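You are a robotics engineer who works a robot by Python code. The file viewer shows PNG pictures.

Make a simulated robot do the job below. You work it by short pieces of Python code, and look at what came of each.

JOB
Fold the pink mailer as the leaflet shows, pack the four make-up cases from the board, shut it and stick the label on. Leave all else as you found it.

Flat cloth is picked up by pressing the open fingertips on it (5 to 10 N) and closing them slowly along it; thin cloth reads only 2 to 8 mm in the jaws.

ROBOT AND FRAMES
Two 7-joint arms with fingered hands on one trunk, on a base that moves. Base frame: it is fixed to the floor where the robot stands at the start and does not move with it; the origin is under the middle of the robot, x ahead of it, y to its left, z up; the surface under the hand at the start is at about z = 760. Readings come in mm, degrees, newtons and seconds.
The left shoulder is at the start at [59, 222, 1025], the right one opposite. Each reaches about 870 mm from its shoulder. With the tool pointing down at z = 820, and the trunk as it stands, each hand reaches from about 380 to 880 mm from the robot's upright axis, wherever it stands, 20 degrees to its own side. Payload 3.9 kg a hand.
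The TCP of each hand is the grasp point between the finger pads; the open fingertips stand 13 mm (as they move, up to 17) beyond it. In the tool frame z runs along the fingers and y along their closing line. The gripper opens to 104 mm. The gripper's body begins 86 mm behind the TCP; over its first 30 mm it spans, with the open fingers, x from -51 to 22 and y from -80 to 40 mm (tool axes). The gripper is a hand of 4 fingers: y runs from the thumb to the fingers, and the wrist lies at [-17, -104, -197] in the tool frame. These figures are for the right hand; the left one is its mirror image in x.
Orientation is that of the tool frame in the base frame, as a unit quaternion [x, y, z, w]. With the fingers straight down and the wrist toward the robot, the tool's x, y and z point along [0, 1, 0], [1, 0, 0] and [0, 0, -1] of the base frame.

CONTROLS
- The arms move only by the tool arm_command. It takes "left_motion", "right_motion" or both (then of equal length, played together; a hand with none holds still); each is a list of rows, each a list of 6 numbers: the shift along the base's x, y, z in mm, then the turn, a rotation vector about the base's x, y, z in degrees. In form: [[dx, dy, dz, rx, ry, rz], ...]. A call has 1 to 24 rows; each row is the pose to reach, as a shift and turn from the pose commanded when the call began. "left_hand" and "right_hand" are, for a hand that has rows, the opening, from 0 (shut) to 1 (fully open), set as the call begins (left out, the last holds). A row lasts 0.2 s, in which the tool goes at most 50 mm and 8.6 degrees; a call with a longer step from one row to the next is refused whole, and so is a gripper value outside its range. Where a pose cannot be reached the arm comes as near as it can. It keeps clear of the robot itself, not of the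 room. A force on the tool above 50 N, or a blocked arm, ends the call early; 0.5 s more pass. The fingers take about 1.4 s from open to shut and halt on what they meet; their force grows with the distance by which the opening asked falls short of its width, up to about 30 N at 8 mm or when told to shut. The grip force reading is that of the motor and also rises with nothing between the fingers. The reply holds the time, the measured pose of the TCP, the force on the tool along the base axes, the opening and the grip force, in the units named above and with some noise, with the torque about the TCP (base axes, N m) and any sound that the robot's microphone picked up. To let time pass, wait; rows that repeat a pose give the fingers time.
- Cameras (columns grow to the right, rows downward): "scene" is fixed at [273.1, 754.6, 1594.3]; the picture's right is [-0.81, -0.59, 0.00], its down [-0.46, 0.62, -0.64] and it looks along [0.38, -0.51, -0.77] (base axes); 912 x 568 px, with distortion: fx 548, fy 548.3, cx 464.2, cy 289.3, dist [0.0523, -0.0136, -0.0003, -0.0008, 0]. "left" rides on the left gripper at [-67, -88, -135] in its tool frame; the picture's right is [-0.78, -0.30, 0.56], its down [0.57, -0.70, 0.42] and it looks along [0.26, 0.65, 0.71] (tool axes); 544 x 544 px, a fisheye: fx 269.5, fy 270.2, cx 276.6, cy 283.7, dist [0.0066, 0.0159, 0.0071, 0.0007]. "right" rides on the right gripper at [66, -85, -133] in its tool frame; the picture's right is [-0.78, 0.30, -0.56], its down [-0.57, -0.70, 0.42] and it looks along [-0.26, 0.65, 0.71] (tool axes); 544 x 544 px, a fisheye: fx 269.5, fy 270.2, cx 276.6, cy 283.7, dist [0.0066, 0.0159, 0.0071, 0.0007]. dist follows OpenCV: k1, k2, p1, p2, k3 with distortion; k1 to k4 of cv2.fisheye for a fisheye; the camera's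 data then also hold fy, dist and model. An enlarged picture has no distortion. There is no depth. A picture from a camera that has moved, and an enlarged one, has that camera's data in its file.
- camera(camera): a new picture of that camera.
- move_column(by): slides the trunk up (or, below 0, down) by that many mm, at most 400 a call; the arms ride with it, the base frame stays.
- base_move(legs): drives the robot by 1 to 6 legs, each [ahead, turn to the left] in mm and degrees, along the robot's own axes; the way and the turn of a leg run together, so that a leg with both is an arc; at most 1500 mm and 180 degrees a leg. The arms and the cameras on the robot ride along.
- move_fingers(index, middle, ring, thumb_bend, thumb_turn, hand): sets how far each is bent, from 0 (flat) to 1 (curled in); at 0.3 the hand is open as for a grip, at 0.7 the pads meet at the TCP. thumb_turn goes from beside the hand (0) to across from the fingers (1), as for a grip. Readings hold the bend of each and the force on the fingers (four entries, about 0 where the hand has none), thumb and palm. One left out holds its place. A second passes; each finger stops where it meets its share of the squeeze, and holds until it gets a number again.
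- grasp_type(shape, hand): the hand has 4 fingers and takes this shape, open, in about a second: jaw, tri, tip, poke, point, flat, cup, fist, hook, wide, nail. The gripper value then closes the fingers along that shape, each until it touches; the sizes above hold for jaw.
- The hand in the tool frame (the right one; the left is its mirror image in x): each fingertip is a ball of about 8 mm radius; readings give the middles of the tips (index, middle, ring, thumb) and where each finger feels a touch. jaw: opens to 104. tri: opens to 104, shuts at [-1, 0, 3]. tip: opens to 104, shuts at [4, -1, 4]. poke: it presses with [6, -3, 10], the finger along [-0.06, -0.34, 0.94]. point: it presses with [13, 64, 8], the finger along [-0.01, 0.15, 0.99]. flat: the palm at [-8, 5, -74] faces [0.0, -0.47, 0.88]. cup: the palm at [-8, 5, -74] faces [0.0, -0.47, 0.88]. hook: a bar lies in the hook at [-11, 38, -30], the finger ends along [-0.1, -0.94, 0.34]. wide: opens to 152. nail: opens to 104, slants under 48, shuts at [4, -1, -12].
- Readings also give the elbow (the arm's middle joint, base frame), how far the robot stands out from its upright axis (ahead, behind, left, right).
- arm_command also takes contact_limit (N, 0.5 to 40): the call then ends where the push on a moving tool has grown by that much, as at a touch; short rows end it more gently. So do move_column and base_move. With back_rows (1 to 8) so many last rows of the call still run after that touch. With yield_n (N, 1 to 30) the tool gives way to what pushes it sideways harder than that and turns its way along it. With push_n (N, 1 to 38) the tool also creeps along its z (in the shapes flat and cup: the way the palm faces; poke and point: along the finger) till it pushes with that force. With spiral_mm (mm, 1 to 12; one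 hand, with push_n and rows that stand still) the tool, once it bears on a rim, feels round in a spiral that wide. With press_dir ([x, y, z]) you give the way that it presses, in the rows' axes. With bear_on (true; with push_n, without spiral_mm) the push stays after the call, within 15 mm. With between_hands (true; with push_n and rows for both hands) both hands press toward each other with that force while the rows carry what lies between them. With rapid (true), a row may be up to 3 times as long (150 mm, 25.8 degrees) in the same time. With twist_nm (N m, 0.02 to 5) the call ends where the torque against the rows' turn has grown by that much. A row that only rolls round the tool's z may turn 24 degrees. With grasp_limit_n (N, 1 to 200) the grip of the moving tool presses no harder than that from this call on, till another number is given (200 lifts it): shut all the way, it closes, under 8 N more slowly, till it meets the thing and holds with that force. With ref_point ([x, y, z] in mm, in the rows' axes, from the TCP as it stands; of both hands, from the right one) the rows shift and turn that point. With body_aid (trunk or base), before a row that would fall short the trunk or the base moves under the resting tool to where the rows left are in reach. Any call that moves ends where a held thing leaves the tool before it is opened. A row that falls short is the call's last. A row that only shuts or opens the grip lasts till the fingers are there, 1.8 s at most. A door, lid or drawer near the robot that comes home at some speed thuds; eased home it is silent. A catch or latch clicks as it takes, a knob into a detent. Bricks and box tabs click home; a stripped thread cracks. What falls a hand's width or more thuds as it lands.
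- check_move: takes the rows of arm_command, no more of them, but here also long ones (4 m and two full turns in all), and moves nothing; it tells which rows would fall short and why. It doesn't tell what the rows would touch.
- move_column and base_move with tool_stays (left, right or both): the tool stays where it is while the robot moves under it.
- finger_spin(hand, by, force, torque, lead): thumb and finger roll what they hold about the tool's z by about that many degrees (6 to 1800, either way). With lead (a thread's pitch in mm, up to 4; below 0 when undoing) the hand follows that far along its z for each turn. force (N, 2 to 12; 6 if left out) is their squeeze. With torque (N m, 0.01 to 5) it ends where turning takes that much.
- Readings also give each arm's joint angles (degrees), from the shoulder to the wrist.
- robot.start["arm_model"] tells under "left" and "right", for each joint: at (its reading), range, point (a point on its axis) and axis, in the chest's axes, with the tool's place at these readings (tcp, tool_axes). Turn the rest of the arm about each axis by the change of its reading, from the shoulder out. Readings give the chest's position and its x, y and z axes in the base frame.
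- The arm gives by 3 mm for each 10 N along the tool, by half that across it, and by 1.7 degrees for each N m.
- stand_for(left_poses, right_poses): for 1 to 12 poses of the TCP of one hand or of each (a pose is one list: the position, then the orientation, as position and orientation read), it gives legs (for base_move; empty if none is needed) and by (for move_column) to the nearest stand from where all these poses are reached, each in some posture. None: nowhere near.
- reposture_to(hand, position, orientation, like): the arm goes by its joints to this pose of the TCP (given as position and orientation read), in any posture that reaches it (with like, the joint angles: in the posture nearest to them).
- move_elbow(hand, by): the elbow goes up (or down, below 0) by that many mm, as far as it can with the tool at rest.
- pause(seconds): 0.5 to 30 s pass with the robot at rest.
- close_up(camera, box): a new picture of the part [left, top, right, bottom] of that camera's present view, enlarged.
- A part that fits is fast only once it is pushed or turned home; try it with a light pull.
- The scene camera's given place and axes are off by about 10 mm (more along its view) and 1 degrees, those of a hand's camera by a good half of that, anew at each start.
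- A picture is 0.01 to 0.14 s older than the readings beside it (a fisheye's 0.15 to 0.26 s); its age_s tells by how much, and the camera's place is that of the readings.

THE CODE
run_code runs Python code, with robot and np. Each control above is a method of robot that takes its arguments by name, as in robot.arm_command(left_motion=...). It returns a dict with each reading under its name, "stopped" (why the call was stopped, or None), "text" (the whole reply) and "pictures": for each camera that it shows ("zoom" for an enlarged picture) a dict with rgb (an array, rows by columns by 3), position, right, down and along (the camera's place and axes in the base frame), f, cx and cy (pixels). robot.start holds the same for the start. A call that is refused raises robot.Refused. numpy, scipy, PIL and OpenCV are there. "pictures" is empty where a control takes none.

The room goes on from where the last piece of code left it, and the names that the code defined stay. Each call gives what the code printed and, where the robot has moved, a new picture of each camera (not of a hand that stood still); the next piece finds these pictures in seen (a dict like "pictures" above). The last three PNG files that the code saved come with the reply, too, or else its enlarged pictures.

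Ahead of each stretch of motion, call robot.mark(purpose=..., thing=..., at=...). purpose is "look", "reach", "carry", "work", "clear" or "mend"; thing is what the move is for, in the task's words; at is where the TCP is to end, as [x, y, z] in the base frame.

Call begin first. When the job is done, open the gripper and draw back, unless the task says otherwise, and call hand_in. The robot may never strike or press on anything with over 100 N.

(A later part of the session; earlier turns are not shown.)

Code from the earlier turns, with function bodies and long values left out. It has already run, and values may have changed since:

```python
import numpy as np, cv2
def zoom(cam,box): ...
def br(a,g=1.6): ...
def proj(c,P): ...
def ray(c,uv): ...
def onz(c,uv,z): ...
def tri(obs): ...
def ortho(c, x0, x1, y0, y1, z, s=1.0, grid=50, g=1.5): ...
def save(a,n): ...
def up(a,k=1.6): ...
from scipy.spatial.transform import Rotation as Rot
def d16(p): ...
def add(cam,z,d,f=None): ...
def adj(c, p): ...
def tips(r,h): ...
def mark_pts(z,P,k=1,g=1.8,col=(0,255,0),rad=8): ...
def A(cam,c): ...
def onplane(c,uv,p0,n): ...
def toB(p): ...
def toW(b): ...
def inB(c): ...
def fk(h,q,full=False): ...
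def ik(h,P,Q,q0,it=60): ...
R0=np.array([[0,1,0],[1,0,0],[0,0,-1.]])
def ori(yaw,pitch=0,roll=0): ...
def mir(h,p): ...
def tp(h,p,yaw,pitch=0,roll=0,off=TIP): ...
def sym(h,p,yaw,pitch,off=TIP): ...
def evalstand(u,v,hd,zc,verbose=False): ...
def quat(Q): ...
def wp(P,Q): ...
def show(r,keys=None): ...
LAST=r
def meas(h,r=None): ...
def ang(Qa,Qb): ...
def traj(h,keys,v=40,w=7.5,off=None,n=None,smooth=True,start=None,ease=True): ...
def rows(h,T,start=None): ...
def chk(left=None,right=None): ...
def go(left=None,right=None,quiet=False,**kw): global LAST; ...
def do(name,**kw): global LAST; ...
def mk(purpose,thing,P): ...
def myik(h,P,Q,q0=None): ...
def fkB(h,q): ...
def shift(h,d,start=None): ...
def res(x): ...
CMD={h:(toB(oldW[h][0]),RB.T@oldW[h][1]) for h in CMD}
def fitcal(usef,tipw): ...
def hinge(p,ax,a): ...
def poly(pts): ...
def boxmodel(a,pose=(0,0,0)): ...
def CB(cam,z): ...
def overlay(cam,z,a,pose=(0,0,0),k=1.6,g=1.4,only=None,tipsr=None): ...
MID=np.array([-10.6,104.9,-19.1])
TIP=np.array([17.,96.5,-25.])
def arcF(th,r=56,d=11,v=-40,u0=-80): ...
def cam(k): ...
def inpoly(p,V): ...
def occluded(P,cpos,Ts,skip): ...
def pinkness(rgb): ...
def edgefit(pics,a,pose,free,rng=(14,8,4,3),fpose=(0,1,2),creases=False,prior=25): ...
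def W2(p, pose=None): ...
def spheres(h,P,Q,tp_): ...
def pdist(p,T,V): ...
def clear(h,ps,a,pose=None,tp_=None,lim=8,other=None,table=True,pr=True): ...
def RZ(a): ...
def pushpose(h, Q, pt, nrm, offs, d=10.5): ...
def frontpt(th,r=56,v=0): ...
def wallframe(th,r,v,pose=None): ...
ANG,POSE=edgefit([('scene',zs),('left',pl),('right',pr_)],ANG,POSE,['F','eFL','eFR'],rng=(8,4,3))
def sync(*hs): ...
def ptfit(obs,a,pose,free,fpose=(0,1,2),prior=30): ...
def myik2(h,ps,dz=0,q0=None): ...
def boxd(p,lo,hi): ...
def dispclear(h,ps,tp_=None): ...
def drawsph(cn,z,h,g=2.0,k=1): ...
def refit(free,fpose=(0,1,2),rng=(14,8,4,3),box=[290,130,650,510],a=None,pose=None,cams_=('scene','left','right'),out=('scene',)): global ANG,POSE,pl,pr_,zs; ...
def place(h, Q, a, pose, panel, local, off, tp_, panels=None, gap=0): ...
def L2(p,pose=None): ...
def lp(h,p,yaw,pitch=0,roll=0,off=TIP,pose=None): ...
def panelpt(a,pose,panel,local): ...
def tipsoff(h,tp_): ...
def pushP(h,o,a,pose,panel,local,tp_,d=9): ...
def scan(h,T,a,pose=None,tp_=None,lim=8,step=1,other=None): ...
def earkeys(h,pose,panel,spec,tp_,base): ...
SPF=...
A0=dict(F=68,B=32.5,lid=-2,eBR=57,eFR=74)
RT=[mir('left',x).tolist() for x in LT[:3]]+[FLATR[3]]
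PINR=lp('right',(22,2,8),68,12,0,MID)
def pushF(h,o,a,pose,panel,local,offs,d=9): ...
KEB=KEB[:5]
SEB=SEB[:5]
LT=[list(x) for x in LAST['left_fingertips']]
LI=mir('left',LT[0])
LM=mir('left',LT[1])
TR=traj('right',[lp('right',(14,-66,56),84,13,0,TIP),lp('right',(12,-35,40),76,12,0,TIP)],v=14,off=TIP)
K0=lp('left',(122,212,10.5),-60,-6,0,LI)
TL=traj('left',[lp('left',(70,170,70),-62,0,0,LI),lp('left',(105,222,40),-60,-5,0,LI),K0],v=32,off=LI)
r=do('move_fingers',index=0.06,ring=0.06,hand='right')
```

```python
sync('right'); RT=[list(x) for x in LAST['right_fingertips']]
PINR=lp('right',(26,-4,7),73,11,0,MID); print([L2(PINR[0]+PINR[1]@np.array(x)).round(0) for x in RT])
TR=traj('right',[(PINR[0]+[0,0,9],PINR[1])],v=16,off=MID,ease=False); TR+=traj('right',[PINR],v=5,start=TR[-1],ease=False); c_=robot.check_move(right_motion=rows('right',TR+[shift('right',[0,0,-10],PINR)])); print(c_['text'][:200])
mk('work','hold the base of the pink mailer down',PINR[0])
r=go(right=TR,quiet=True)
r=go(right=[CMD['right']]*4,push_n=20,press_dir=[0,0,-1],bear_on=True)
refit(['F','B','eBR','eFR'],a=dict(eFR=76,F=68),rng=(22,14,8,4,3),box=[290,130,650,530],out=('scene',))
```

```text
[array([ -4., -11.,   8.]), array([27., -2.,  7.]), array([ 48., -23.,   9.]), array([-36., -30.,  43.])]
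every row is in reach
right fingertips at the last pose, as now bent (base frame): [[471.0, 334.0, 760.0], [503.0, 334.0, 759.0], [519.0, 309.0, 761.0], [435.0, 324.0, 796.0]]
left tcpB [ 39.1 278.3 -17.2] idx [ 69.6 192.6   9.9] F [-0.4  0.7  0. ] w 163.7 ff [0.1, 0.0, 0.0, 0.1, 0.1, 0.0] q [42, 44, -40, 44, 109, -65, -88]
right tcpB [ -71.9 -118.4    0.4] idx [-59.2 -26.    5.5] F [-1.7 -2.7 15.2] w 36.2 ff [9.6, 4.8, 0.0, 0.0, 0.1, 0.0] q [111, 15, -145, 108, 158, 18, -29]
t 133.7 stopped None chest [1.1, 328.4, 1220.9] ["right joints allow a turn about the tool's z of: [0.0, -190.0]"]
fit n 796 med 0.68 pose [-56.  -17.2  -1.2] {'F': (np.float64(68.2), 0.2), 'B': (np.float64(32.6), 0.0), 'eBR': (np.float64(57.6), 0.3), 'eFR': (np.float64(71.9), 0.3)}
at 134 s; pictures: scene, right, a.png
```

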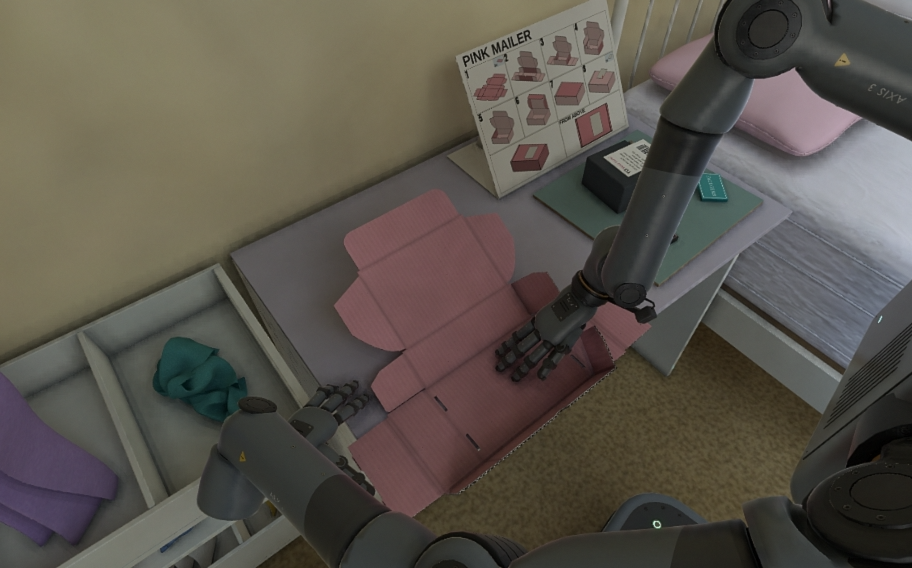

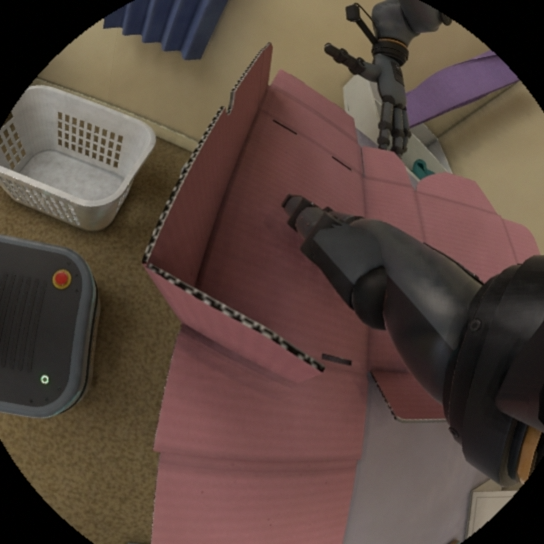

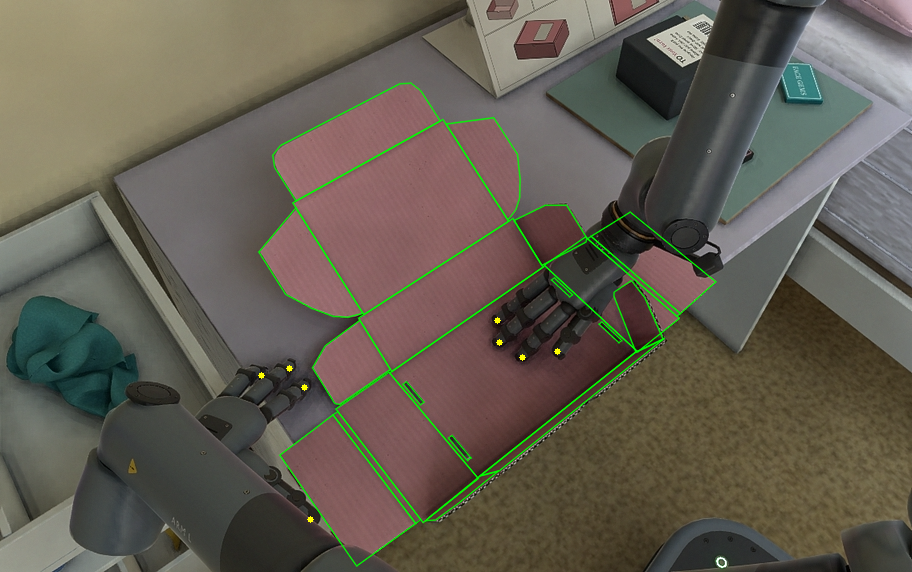

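```python
KEB=[lp('left',(121,187,10.5),-60,-6,0,LI)]
for B,e,hh,aa,o,offs in[(46,12,38,62,(-61,-6,0),[LI]),(54,24,36,61,(-63,-5,0),[LI]),(38,48,34,59,(-66,-3,0),[LI]),(33,75,28,58,(-70,0,0),[LI]),(32,100,54,54,(-73,4,0),[LM]),(30,120,50,55,(-76,8,0),[LM]),(28,144,46,55,(-78,12,0),[LM])]:
    KEB.append(pushF('left',o,dict(A0,B=B,eBL=e),POSE,'eBL',(80+hh,120+aa),offs))
TL=traj('left',KEB,v=11,w=6,off=LI); c_=robot.check_move(left_motion=rows('left',TL)); print(len(TL),c_['text'][:200])
mk('work','rear left ear of the pink mailer',TL[-1][0])
r=go(left=TL+[TL[-1]])
refit(['F','B','eBR','eBL'],a=dict(eBL=140,B=29),rng=(22,14,8,4,3),box=[290,130,650,530],out=('scene','right'))
```

```text
18 every row is in reach
left fingertips at the last pose, as now bent (base frame): [[571.0, 415.0, 822.0], [597.0, 398.0, 820.0], [625.0, 415.0, 822.0], [487.0, 539.0, 920.0]]
left tcpB [ 16.6 167.6  61.5] idx [17.8 74.3 60.4] F [-0.1 -0.   0.7] w 163.7 ff [0.1, 0.7, 0.0, 0.0, 0.1, 0.0] q [46, 54, -55, 86, 92, -66, -58]
right tcpB [ -70.8 -120.    -8.5] idx [-55.2 -15.7   9.9] F [-3.7 -6.4 15. ] w 38.2 ff [0.0, 15.4, 0.0, 0.1, 0.1, 0.1] q [109, 14, -145, 107, 157, 20, -29]
t 138.8 stopped None chest [-0.1, 327.8, 1221.6] ["left joints allow a turn about the tool's z of: [130.0, -240.0]"]
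fit n 727 med 0.8 pose [-56.1 -15.5  -1.3] {'F': (np.float64(68.5), 0.1), 'B': (np.float64(28.1), 0.0), 'eBR': (np.float64(55.8), 0.4), 'eBL': (np.float64(144.0), 0.4)}
at 139 s; pictures: scene, right, left, a.png, b.png
```

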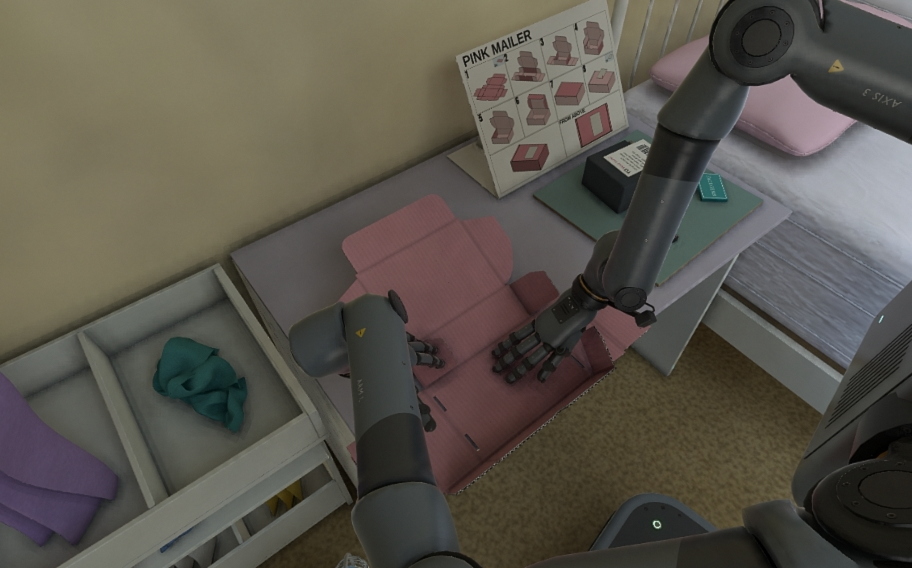

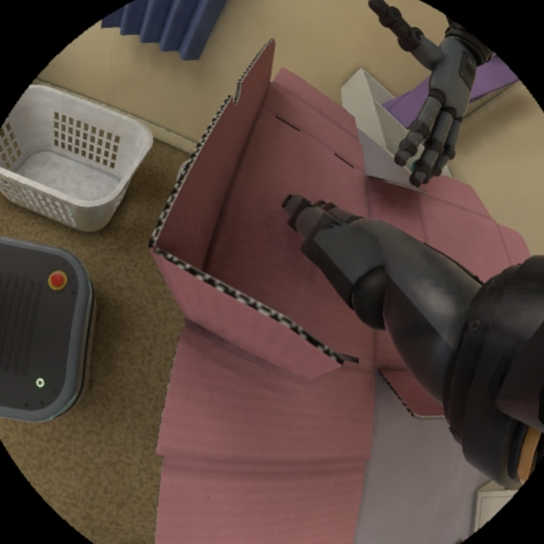

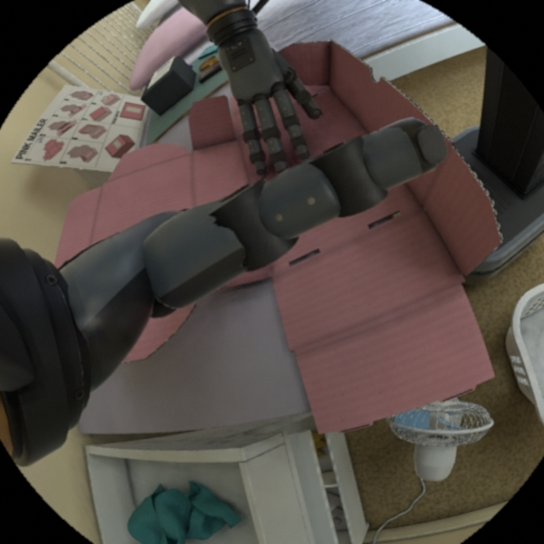

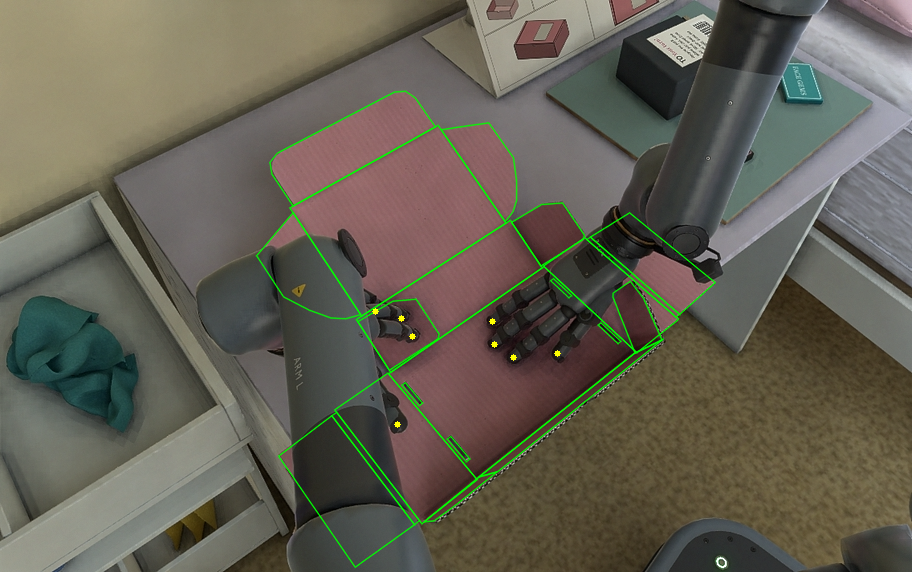

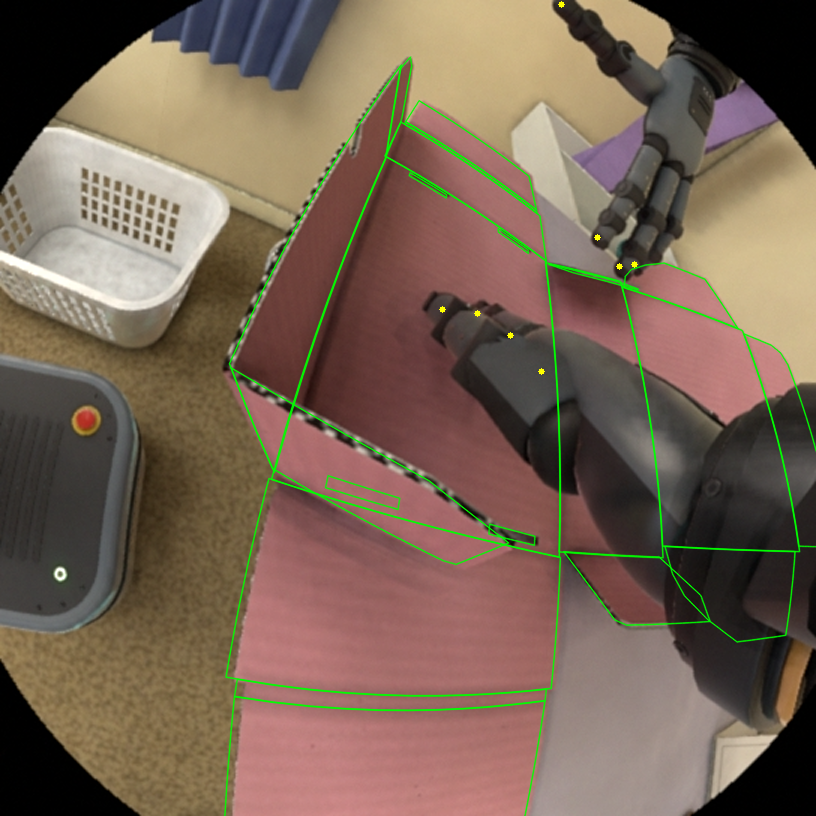

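```python
A0=dict(F=68,B=32.5,lid=-2,eBR=57,eFR=72,eBL=75)
LR=mir('left',LT[2])
SPL=[(w_,e,hh,a_,(-o[0],o[1],0)) for w_,e,hh,a_,o in SPF]; SPL[-1]=(64,138,32,56,(-97,14,0))
KE=earkeys('left',POSE,'eFL',SPL,LT,A0)
TL=traj('left',[lp('left',(55,140,76),-72,4,0,LI),lp('left',(15,205,70),-66,0,0,LI),lp('left',(-70,268,48),-60,-4,0,LR),lp('left',(-128,245,30),-56,-5,0,LR),(KE[0][0]+[-6,2,0],KE[0][1])],v=38,off=LM)
scan('left',TL[3:],A0,None,LT,lim=10)
T2=traj('left',KE,v=13,w=6,off=LM,start=TL[-1])
for ps,sp in zip(KE,SPL): clear('left',ps,dict(A0,F=sp[0],eFL=sp[1]),tp_=LT,lim=5,other=spheres('right',*meas('right'),LAST['right_fingertips']))
c_=chk(left=TL+T2)
if 'every row' in c_['text']:
    mk('reach','front left ear of the pink mailer',TL[-1][0]); r=go(left=TL,quiet=True)
    mk('work','front left ear of the pink mailer',T2[-1][0]); r=go(left=T2+[T2[-1]])
    refit(['F','B','eBL','eFL','eFR'],a=dict(A0,eFL=138),rng=(22,14,8,4,3),box=[290,130,650,530],out=('scene','right'))
```

```text
rdip-eFL:-3 rmp-eFL:-1 rtip-eFL:0
   rtip-eFL:0 rdp-eFL:3
   rtip-eFL:1 mtip-eFL:1 rdp-eFL:4
   mtip-eFL:1
   mtip-eFL:0
   mtip-eFL:0
   mtip-eFL:0 itip-eFL:3
   itip-eFL:1 mtip-eFL:4
check: every row is in reach
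left fingertips at the last pose, as now bent (base frame): [[445.0, 453.0, 812.0], [465.0, 431.0, 808.0], [495.0, 434.0, 812.0], [404.0, 594.0, 913.0]]
left tcpB [-83.5 167.5  51.8] idx [-111.8   81.1   46.3] F [ 0.1  0.8 -0.8] w 163.2 ff [0.8, 0.1, 0.1, 0.0, 0.0, 0.0] q [36, 66, -54, 107, 90, -68, -68]
right tcpB [ -70.6 -118.3  -13.5] idx [-55.2 -11.    8.5] F [-1.9 -5.  16.4] w 38.6 ff [0.0, 16.1, 0.1, 0.0, 0.1, 0.0] q [108, 14, -146, 106, 157, 20, -29]
t 146.1 stopped None chest [0.2, 328.1, 1220.7] ["left joints allow a turn about the tool's z of: [150.0, -210.0]"]
fit n 707 med 0.73 pose [-54.7 -14.8  -1.7] {'F': (np.float64(68.4), 0.2), 'B': (np.float64(27.6), 0.0), 'eBL': (np.float64(75.6), 0.5), 'eFL': (np.float64(140.3), 0.3), 'eFR': (np.float64(71.6), 0.4)}
at 146 s; pictures: scene, right, left, a.png, b.png
```

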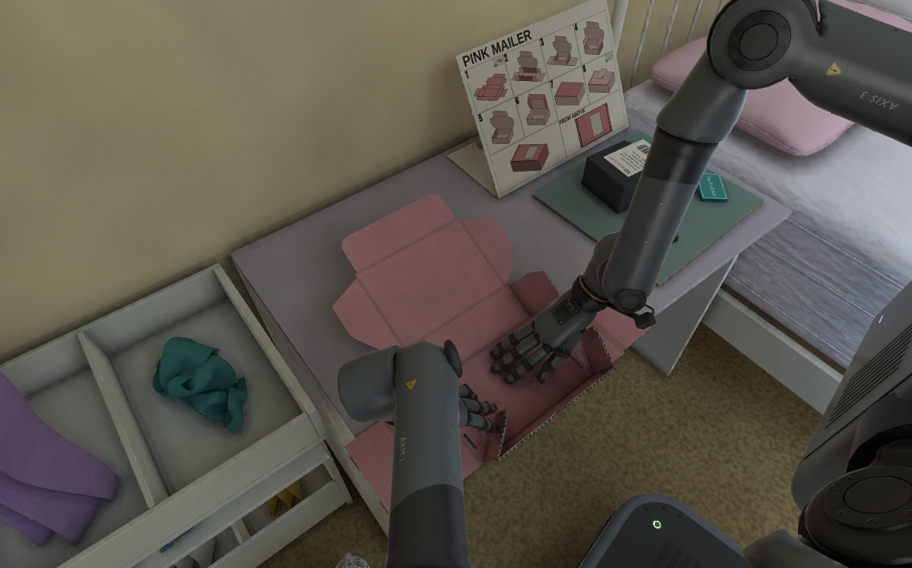

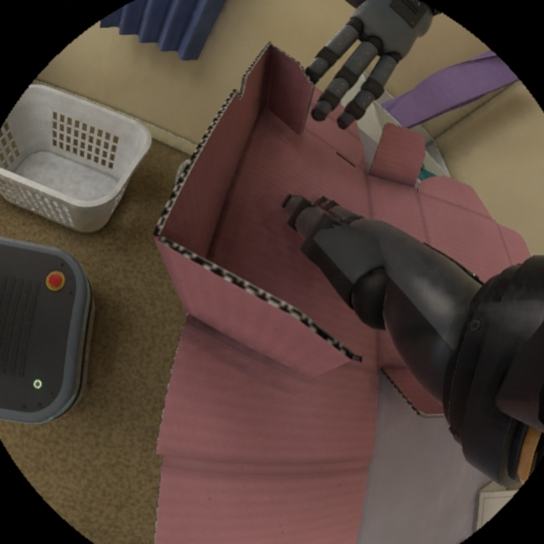

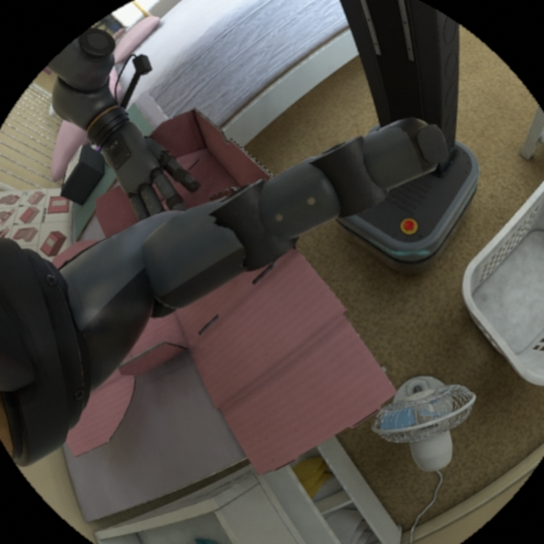

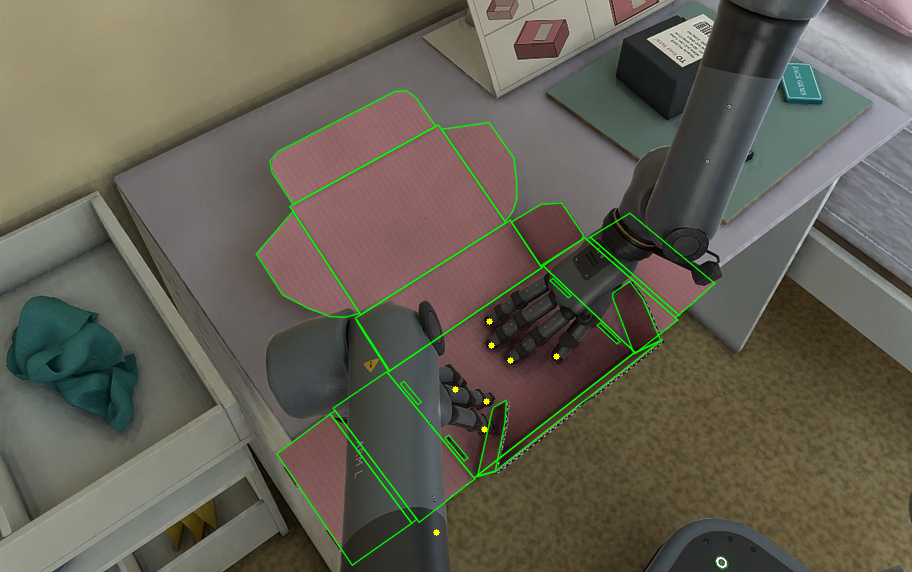

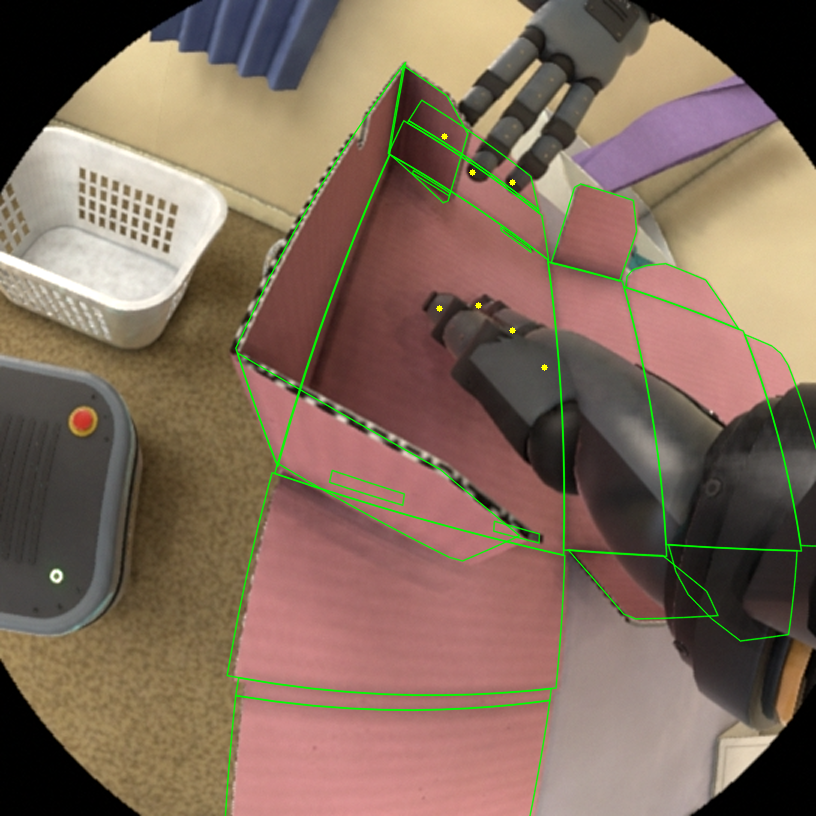

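```python
print(LAST['right_fingertips'],[L2(x).round(0) for x in toB(tips(LAST,'right'))])
A0=dict(F=68,B=28,lid=-2,eBR=57,eFR=72,eBL=75,eFL=72)
def sidekeys(h,pose,spec,offs,base):
    s=1 if h=='left' else -1; n='L' if s>0 else 'R'; K=[]; S=[]
    for th,bend,u_,r_,o in spec:
        a=dict(base); a['o'+n]=th; a['m'+n]=bend; a['i'+n]=bend
        K.append(pushF(h,o,a,pose,'i'+n,(u_,s*(123+r_)),offs,d=10)); S.append(a)
    return K,S
SPS=[(3,2,-64,110,(-40,-20,0)),(12,5,-58,110,(-42,-19,0)),(24,7,-54,110,(-45,-17,0)),(42,4,-52,111,(-52,-13,0)),(62,3,-50,112,(-60,-9,0)),(82,3,-48,113,(-66,-4,0)),(98,3,-48,113,(-70,0,0)),(110,4,-48,113,(-72,3,0))]
KS,SS=sidekeys('left',POSE,SPS,[LM],A0)
PRE1=lp('left',(-112,262,-22),-40,-20,0,LM); PRE2=lp('left',(-68,233,-19),-40,-20,0,LM)
for ps,a in zip([PRE1,PRE2]+KS,[A0,A0]+SS):
    print(a.get('oL'),myik2('left',ps),[L2(ps[0]+ps[1]@np.array(x)).round(0).astype(int).tolist() for x in LT[:3]],end=''); clear('left',ps,a,tp_=LT,lim=8)
TL=traj('left',[lp('left',(-35,135,62),-88,8,0,LI),lp('left',(-50,200,55),-70,0,0,LI),lp('left',(-112,258,30),-48,-12,0,LM),PRE1,PRE2],v=30,off=LM)
scan('left',TL[3:],A0,None,LT,lim=8)
T2=traj('left',KS,v=15,w=6,off=LM,start=TL[-1]); print(len(TL),len(T2)); c_=chk(left=TL+T2)
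```

```text
[[17.9, 103.3, -35.2], [-11.5, 114.8, -32.0], [-40.4, 104.1, -33.3], [40.6, 55.8, -46.5]] [array([-1.,  4.,  8.]), array([31.,  6.,  4.]), array([ 56., -12.,   7.]), array([-35., -34.,  25.])]
None [-22, 32, 16, 87, 97, -68, -93] e0 m44 [[-140, 251, -28], [-112, 262, -22], [-108, 294, -29]]   
None [-19, 34, 9, 90, 96, -62, -87] e0 m47 [[-96, 222, -25], [-68, 233, -19], [-64, 265, -26]]   rdip-iL:-2 rtip-table:2 rmp-iL:3 mdp-iL:4 mtip-table:6
3 [-20, 35, 9, 93, 96, -61, -85] e0 m46 [[-92, 223, -10], [-64, 234, -4], [-60, 266, -11]]   rdip-iL:-4 mdp-iL:-2 rtip-table:-2 rmp-iL:0 mtip-iL:1 mtip-table:2 rdp-table:4
12 [-20, 39, 8, 96, 97, -61, -82] e0 m46 [[-86, 223, 11], [-58, 233, 17], [-53, 265, 10]]   mdip-iL:-3 mtip-iL:1 mmp-iL:3 rtip-table:4 rmp-iL:5 rdip-iL:6 itip-iL:6
24 [-20, 45, 7, 100, 98, -61, -77] e0 m44 [[-83, 218, 37], [-54, 227, 42], [-47, 258, 36]]   mtip-iL:1 mdip-iL:2 itip-iL:2 mmp-iL:4 idp-iL:8
42 [-18, 54, 3, 104, 101, -63, -73] e0 m40 [[-82, 206, 65], [-52, 211, 70], [-42, 242, 65]]   mtip-iL:2 itip-iL:2 mdp-iL:4 idp-iL:7
62 [-13, 63, -2, 108, 103, -64, -70] e0 m36 [[-80, 182, 92], [-50, 183, 96], [-36, 212, 92]]   mtip-iL:2 itip-iL:3 mdp-iL:8
82 [-6, 73, -11, 114, 104, -60, -65] e0 m30 [[-78, 149, 109], [-48, 146, 111], [-31, 174, 109]]   mtip-iL:2 itip-iL:5
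98 [2, 79, -21, 119, 103, -57, -60] e0 m25 [[-78, 120, 113], [-48, 115, 113], [-29, 142, 113]]   mtip-iL:1 itip-iL:6
110 [10, 80, -29, 122, 99, -56, -54] e0 m22 [[-78, 96, 109], [-48, 90, 109], [-28, 116, 109]]   mtip-iL:2 itip-iL:7
11 rdip-iL:-2 rtip-table:2 rmp-iL:3 mdp-iL:4 mtip-table:6
15 17
check: every row is in reach
left fingertips at the last pose, as now bent (base frame): [[430.0, 464.0, 870.0], [458.0, 446.0, 873.0], [484.0, 468.0, 871.0], [334.0, 591.0, 949.0]]
at 146 s; pictures: scene
```

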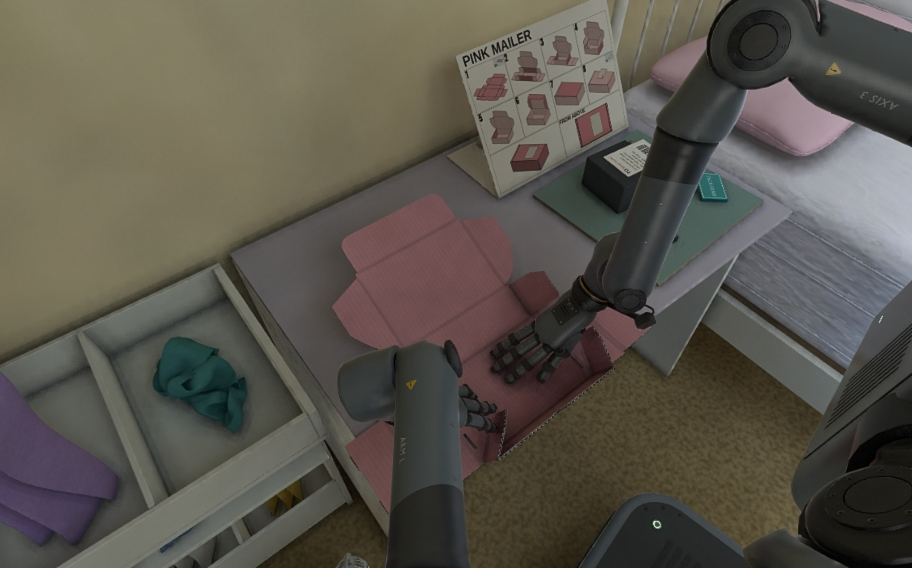

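```python
SPS=[(4,2,-68,104,(-40,-20,0)),(13,5,-60,106,(-42,-19,0)),(24,7,-54,108,(-45,-17,0)),(42,4,-52,110,(-52,-13,0)),(62,3,-50,112,(-60,-9,0)),(82,3,-48,113,(-66,-4,0)),(98,3,-48,113,(-70,0,0)),(110,4,-48,113,(-72,3,0))]
KS,SS=sidekeys('left',POSE,SPS,[LM],A0)
PRE1=lp('left',(-114,250,-22),-40,-20,0,LM); PRE2=lp('left',(-72,227,-20),-40,-20,0,LM)
TL=traj('left',[lp('left',(-35,135,62),-88,8,0,LI),lp('left',(-50,200,55),-70,0,0,LI),lp('left',(-116,250,30),-48,-12,0,LM),PRE1,PRE2],v=30,off=LM)
T2=traj('left',KS,v=14,w=6,off=LM,start=TL[-1])
mk('reach','left side wall of the pink mailer',TL[-1][0]); r=go(left=TL)
mk('work','left side wall of the pink mailer',T2[-1][0]); r=go(left=T2+[T2[-1]])
refit(['F','B','eBL','eFL','eFR','oL','iL'],a=dict(A0,eFL=120,eBL=105,oL=108,mL=3,iL=3),rng=(22,14,8,4,3),box=[290,130,650,530],out=('scene','right'))
```

```text
left tcpB [-197.7  269.   -74.8] idx [-150.5  205.2  -26.6] F [-0.2 -1.2  0.3] w 163.7 ff [0.0, 0.1, 0.1, 0.1, 0.0, 0.2] q [-14, 63, -20, 88, 137, -39, -103]
right tcpB [ -70.6 -118.2  -13.7] idx [-54.9 -11.    8.2] F [-1.5 -5.1 15.5] w 38.6 ff [0.0, 15.7, 0.0, 0.0, 0.1, 0.0] q [108, 14, -146, 106, 157, 20, -29]
t 149.5 stopped None chest [0.1, 328.2, 1220.5] ["left joints allow a turn about the tool's z of: [360.0, -80.0]"]
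left tcpB [-139.5  177.6   95.5] idx [-129.2   86.4  109.5] F [-1.1  2.   0.5] w 163.8 ff [0.0, 2.0, 0.1, 0.0, 0.0, 0.0] q [15, 84, -36, 122, 102, -51, -55]
right tcpB [ -70.6 -117.9  -13.7] idx [-54.9 -10.6   8. ] F [-1.5 -3.8 15.6] w 38.6 ff [0.0, 15.6, 0.0, 0.0, 0.0, 0.0] q [108, 14, -146, 106, 157, 20, -29]
t 154.2 stopped None chest [0.3, 328.4, 1220.9] ["left joints allow a turn about the tool's z of: [160.0, -170.0]"]
fit n 665 med 0.62 pose [-54.2 -15.2  -1.7] {'F': (np.float64(65.0), 0.2), 'B': (np.float64(27.4), 0.0), 'eBL': (np.float64(108.2), 0.5), 'eFL': (np.float64(125.1), 0.6), 'eFR': (np.float64(72.2), 0.4), 'oL': (np.float64(104.6), 0.4), 'iL': (np.float64(19.7), 0.7)}
at 154 s; pictures: scene, left, a.png, b.png
```

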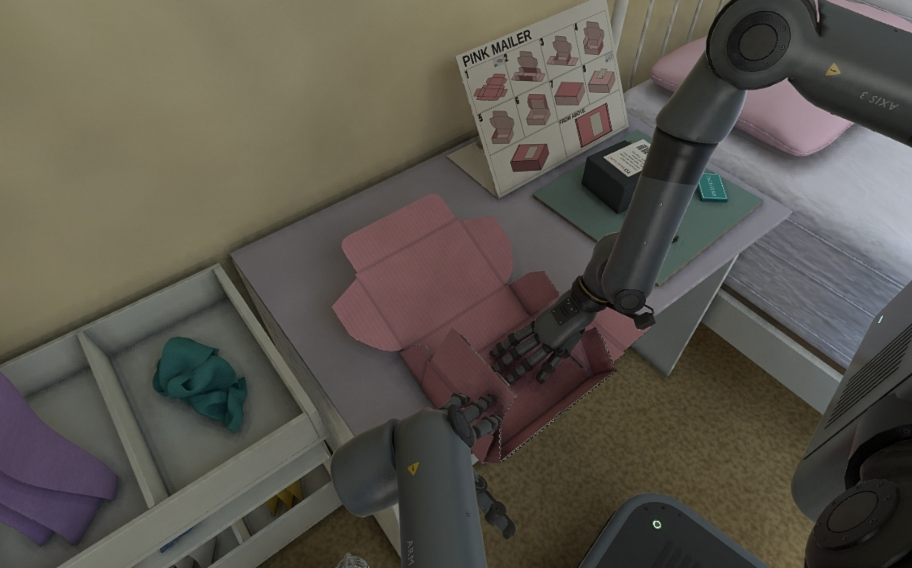

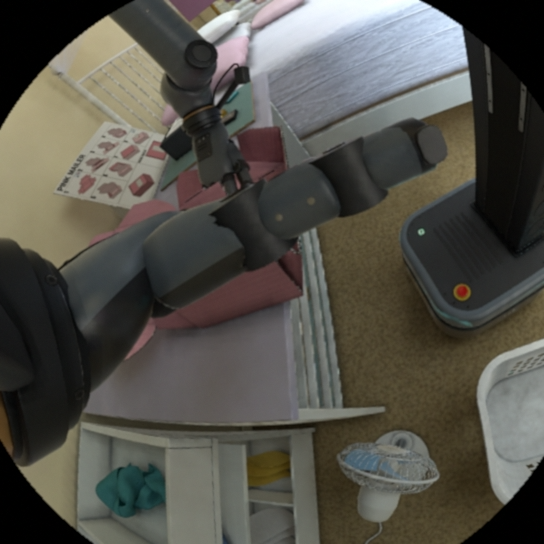

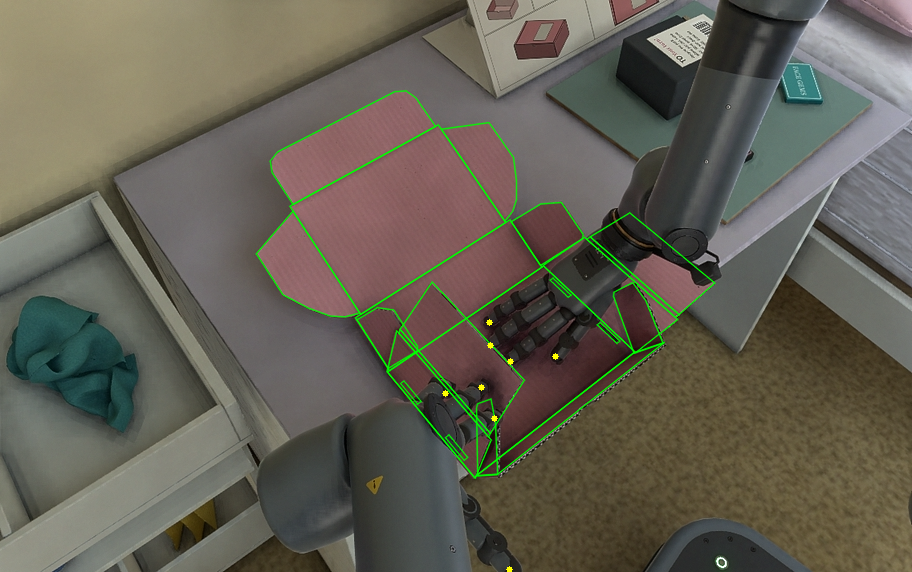

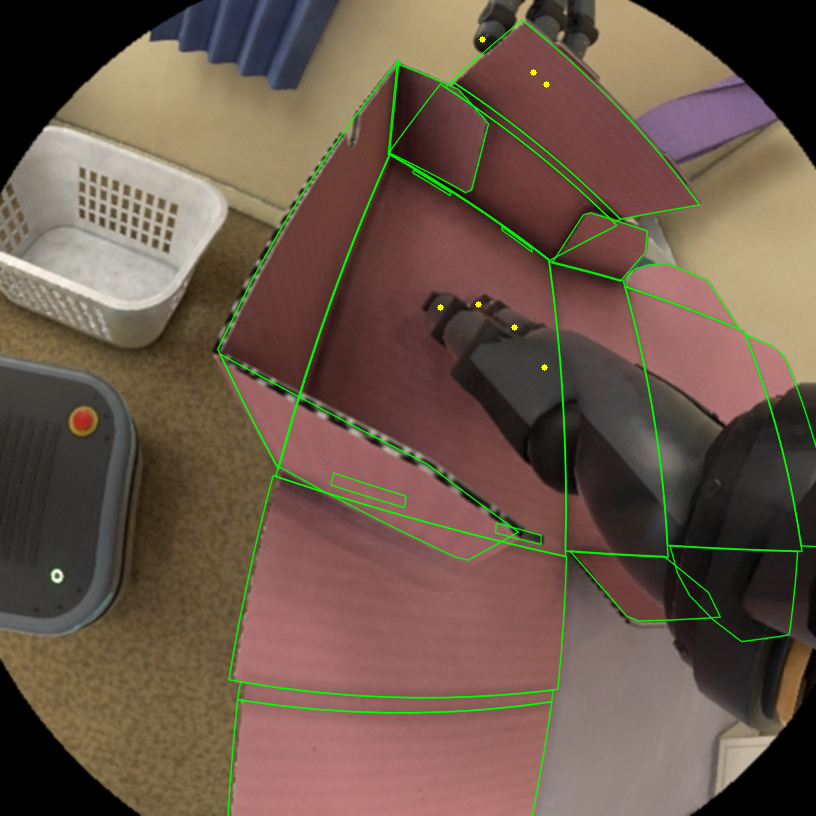

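```python
import inspect
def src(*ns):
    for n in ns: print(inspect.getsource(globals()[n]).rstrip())
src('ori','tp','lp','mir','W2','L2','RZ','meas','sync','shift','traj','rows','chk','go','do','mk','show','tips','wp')
```

```text
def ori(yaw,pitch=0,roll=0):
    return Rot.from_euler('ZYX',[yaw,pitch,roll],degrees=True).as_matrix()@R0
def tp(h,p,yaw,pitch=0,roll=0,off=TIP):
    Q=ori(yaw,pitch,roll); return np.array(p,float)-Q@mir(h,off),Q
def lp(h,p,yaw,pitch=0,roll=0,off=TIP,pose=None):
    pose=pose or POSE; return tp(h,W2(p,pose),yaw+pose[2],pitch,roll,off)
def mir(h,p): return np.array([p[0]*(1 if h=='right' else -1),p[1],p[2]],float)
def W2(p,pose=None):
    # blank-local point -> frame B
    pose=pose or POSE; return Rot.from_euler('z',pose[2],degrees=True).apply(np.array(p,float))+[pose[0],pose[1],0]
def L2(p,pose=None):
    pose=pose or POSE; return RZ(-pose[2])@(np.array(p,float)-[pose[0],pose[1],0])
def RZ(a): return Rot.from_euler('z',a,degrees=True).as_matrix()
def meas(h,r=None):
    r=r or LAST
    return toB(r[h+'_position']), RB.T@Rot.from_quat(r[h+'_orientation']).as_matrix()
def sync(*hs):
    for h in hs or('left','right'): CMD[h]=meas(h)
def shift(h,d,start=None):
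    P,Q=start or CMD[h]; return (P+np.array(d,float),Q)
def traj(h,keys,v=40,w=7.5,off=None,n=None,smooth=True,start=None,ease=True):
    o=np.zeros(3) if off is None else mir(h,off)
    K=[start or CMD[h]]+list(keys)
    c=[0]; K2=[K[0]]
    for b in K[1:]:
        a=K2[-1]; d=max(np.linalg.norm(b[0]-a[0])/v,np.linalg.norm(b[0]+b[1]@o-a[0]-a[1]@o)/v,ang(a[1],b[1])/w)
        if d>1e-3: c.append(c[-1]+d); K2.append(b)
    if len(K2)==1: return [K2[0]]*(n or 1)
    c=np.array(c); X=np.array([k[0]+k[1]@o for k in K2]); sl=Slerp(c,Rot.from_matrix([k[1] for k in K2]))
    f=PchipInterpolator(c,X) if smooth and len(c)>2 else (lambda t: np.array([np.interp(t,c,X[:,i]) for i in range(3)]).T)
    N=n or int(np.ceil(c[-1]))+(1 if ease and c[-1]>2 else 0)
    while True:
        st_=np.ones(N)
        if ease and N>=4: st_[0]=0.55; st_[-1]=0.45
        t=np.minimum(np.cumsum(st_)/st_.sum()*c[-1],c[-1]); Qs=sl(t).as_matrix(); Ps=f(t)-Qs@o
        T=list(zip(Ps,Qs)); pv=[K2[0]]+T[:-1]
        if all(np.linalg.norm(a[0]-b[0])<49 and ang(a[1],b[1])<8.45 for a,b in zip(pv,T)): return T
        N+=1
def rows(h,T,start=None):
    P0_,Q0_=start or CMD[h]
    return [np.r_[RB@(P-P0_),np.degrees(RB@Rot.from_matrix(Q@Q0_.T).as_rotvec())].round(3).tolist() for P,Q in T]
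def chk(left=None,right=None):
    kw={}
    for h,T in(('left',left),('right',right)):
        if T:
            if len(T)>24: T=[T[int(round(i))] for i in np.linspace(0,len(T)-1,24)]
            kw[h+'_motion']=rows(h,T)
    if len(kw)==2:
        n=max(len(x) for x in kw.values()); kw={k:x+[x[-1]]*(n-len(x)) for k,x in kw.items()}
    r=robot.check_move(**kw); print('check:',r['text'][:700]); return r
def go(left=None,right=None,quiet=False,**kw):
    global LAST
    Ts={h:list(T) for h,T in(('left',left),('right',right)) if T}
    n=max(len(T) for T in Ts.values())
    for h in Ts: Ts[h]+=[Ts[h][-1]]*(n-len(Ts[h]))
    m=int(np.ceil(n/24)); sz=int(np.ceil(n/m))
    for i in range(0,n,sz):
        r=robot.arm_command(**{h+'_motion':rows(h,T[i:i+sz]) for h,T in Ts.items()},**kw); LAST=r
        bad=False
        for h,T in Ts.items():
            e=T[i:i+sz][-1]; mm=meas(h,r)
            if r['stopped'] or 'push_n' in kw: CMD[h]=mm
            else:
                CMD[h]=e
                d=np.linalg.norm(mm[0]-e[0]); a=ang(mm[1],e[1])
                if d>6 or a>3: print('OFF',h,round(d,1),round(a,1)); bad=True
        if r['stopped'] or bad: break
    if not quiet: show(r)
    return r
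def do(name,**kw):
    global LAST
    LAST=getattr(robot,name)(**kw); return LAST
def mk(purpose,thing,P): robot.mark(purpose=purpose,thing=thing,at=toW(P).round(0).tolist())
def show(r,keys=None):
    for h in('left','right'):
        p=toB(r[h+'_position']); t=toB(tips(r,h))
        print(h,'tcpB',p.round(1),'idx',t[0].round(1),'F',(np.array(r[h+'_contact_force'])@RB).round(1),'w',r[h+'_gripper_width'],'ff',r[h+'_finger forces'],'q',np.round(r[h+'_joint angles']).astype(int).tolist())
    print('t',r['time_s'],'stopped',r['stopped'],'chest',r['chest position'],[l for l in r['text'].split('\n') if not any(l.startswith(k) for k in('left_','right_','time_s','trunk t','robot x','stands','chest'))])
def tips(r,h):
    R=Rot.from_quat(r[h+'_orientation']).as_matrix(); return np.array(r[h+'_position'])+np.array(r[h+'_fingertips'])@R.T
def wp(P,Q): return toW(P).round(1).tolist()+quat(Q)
at 154 s; pictures: none, as the robot has not moved
```

```python
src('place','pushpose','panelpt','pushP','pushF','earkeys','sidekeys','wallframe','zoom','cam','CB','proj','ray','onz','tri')
np.set_printoptions(precision=1,suppress=True,linewidth=170)
for n in ['SPS','PRE1','PRE2','LT','LI','LM','LR','TIP','MID','RING','FLATR','A0','ANG','POSE','HZ']:
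    print(n,globals().get(n))
print(len(KS))
```

```text
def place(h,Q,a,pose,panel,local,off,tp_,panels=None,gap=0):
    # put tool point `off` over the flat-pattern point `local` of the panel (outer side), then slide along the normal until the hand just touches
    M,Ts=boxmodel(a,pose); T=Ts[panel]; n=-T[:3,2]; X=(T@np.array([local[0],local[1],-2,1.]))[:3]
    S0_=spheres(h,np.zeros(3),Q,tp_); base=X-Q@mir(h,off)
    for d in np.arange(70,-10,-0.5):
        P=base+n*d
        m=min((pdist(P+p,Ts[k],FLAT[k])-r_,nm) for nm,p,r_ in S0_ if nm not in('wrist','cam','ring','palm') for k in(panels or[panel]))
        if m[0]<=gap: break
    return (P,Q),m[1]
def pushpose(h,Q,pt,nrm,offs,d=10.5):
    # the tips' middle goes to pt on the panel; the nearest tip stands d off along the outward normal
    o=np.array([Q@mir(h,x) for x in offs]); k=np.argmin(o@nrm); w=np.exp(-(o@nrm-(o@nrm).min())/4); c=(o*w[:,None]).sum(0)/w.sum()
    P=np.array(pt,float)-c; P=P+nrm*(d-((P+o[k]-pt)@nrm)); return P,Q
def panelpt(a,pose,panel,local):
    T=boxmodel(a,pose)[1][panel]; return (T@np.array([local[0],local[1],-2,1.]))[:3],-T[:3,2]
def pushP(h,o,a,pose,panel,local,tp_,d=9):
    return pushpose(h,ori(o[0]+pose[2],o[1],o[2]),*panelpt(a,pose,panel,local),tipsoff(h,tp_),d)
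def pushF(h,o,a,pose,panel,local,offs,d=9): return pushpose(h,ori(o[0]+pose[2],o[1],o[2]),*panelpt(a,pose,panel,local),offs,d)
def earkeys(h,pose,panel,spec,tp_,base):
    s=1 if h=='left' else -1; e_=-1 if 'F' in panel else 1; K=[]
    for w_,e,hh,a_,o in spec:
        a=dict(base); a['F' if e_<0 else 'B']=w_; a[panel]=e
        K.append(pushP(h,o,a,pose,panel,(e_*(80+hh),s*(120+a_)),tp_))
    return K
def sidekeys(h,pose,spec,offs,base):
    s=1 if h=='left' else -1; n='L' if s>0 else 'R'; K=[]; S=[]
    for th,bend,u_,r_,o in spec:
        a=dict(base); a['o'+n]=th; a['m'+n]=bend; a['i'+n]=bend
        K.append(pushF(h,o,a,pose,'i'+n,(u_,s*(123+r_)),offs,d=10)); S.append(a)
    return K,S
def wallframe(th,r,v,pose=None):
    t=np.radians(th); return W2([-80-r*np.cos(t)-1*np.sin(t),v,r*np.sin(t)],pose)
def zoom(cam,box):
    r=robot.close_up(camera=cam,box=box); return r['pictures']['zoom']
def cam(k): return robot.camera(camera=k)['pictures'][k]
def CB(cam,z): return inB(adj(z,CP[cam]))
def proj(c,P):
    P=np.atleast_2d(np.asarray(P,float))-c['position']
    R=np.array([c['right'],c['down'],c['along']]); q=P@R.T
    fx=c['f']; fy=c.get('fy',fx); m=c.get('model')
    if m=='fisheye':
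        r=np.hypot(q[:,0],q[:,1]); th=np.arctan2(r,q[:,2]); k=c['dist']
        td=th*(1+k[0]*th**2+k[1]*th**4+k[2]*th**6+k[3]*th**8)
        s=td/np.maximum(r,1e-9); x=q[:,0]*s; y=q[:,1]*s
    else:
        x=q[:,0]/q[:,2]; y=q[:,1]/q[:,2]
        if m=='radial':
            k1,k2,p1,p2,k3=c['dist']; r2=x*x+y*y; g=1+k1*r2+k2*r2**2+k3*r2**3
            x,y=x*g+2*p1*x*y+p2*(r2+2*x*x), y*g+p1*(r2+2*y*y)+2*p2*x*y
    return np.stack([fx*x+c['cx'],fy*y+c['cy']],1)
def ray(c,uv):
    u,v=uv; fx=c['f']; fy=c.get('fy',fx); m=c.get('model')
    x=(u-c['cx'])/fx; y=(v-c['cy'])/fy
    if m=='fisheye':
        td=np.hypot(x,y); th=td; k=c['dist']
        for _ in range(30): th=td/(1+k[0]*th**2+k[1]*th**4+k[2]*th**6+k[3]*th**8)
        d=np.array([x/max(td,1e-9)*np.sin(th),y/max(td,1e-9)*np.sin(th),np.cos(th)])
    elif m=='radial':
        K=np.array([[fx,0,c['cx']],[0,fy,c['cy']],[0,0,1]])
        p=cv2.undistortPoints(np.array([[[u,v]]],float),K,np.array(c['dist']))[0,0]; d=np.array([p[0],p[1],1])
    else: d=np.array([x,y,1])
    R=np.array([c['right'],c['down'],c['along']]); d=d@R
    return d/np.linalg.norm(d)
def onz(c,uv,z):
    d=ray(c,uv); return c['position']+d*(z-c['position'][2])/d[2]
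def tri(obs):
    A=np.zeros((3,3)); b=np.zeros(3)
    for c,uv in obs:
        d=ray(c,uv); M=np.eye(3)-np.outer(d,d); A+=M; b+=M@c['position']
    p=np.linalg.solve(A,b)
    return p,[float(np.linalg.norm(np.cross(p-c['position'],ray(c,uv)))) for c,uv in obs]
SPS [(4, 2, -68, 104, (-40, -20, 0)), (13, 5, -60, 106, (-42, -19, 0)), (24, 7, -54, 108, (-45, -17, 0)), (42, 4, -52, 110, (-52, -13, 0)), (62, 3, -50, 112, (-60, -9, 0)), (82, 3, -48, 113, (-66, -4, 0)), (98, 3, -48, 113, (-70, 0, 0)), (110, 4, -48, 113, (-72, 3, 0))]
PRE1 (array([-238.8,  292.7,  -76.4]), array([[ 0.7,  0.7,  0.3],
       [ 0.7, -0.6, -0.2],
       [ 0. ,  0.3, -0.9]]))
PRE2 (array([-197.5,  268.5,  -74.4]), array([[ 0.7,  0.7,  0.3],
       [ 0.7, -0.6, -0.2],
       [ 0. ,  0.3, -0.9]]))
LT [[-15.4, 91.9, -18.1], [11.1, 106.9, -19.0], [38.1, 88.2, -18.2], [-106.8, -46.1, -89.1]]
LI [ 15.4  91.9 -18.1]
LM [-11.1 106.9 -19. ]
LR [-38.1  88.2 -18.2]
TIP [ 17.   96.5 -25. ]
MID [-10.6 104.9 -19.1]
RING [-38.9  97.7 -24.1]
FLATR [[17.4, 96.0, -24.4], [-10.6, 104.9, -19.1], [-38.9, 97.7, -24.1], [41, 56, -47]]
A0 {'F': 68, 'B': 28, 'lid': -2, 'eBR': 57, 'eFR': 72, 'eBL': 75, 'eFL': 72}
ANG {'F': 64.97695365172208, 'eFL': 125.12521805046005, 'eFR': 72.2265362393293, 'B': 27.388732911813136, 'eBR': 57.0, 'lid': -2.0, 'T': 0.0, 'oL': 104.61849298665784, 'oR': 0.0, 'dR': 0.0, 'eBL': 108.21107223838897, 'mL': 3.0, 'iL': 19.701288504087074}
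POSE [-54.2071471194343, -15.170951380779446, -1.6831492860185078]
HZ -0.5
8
at 154 s; pictures: none, as the robot has not moved
```

```python
zs=zoom('scene',[290,130,650,530]); pl=cam('left'); pr_=cam('right')
save(overlay('scene',zs,ANG,POSE,k=1,tipsr=LAST),'a.png'); save(up(br(pl['rgb'],1.5),1.5),'b.png'); save(up(br(pr_['rgb'],1.5),1.5),'c.png')
show(LAST); print(LAST['left_fingertips'],LAST['right_fingertips'])
print(meas('right'), Rot.from_matrix(meas('right')[1]@R0.T).as_euler('ZYX',degrees=True))
print(robot.start['arm_model']['right'])
```

```text
left tcpB [-139.5  177.6   95.5] idx [-129.2   86.4  109.5] F [-1.1  2.   0.5] w 163.8 ff [0.0, 2.0, 0.1, 0.0, 0.0, 0.0] q [15, 84, -36, 122, 102, -51, -55]
right tcpB [ -70.6 -117.9  -13.7] idx [-54.9 -10.6   8. ] F [-1.5 -3.8 15.6] w 38.6 ff [0.0, 15.6, 0.0, 0.0, 0.0, 0.0] q [108, 14, -146, 106, 157, 20, -29]
t 154.2 stopped None chest [0.3, 328.4, 1220.9] ["left joints allow a turn about the tool's z of: [160.0, -170.0]"]
[[-16.1, 89.5, -18.7], [11.3, 109.1, -23.1], [38.1, 86.0, -18.0], [-106.8, -46.1, -89.1]] [[17.9, 103.3, -35.2], [-11.1, 115.3, -33.2], [-40.4, 104.1, -33.3], [40.6, 55.8, -46.5]]
(array([ -70.6, -117.9,  -13.7]), array([[-1. ,  0.3, -0. ],
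       [ 0.3,  0.9, -0.1],
       [-0. , -0.1, -1. ]])) [72.   7.2 -0.5]
{'at': [96.32, 43.92, -69.43, 102.78, -111.82, 87.51, -100.72], 'range': [[-66.0, 170.0], [-23.0, 147.0], [-147.0, 147.0], [2.0, 144.0], [-164.0, 164.0], [-115.0, 115.0], [-172.0, 172.0]], 'point': [[69.9, -153.7, 0.1], [90.3, -216.5, 21.8], [167.3, -251.2, 41.5], [358.3, -305.1, 91.4], [405.6, -203.6, 107.3], [397.6, 35.4, 88.9], [430.7, 35.4, 44.9]], 'axis': [[0.0, -0.9554, 0.2954], [0.1102, -0.2936, -0.9496], [0.8877, -0.4007, 0.2269], [-0.2603, -0.0301, 0.9651], [0.174, 0.9817, 0.0775], [-0.7849, 0.1858, -0.5911], [0.6017, 0.0007, -0.7987]], 'slides': [False, False, False, False, False, False, False], 'tcp': [502.0, 52.3, -107.7], 'tool_axes': [[-0.0006, 1.0, 0.0005], [1.0, 0.0006, -0.0001], [-0.0001, 0.0005, -1.0]]}
at 154 s; pictures: a.png, b.png, c.png
```

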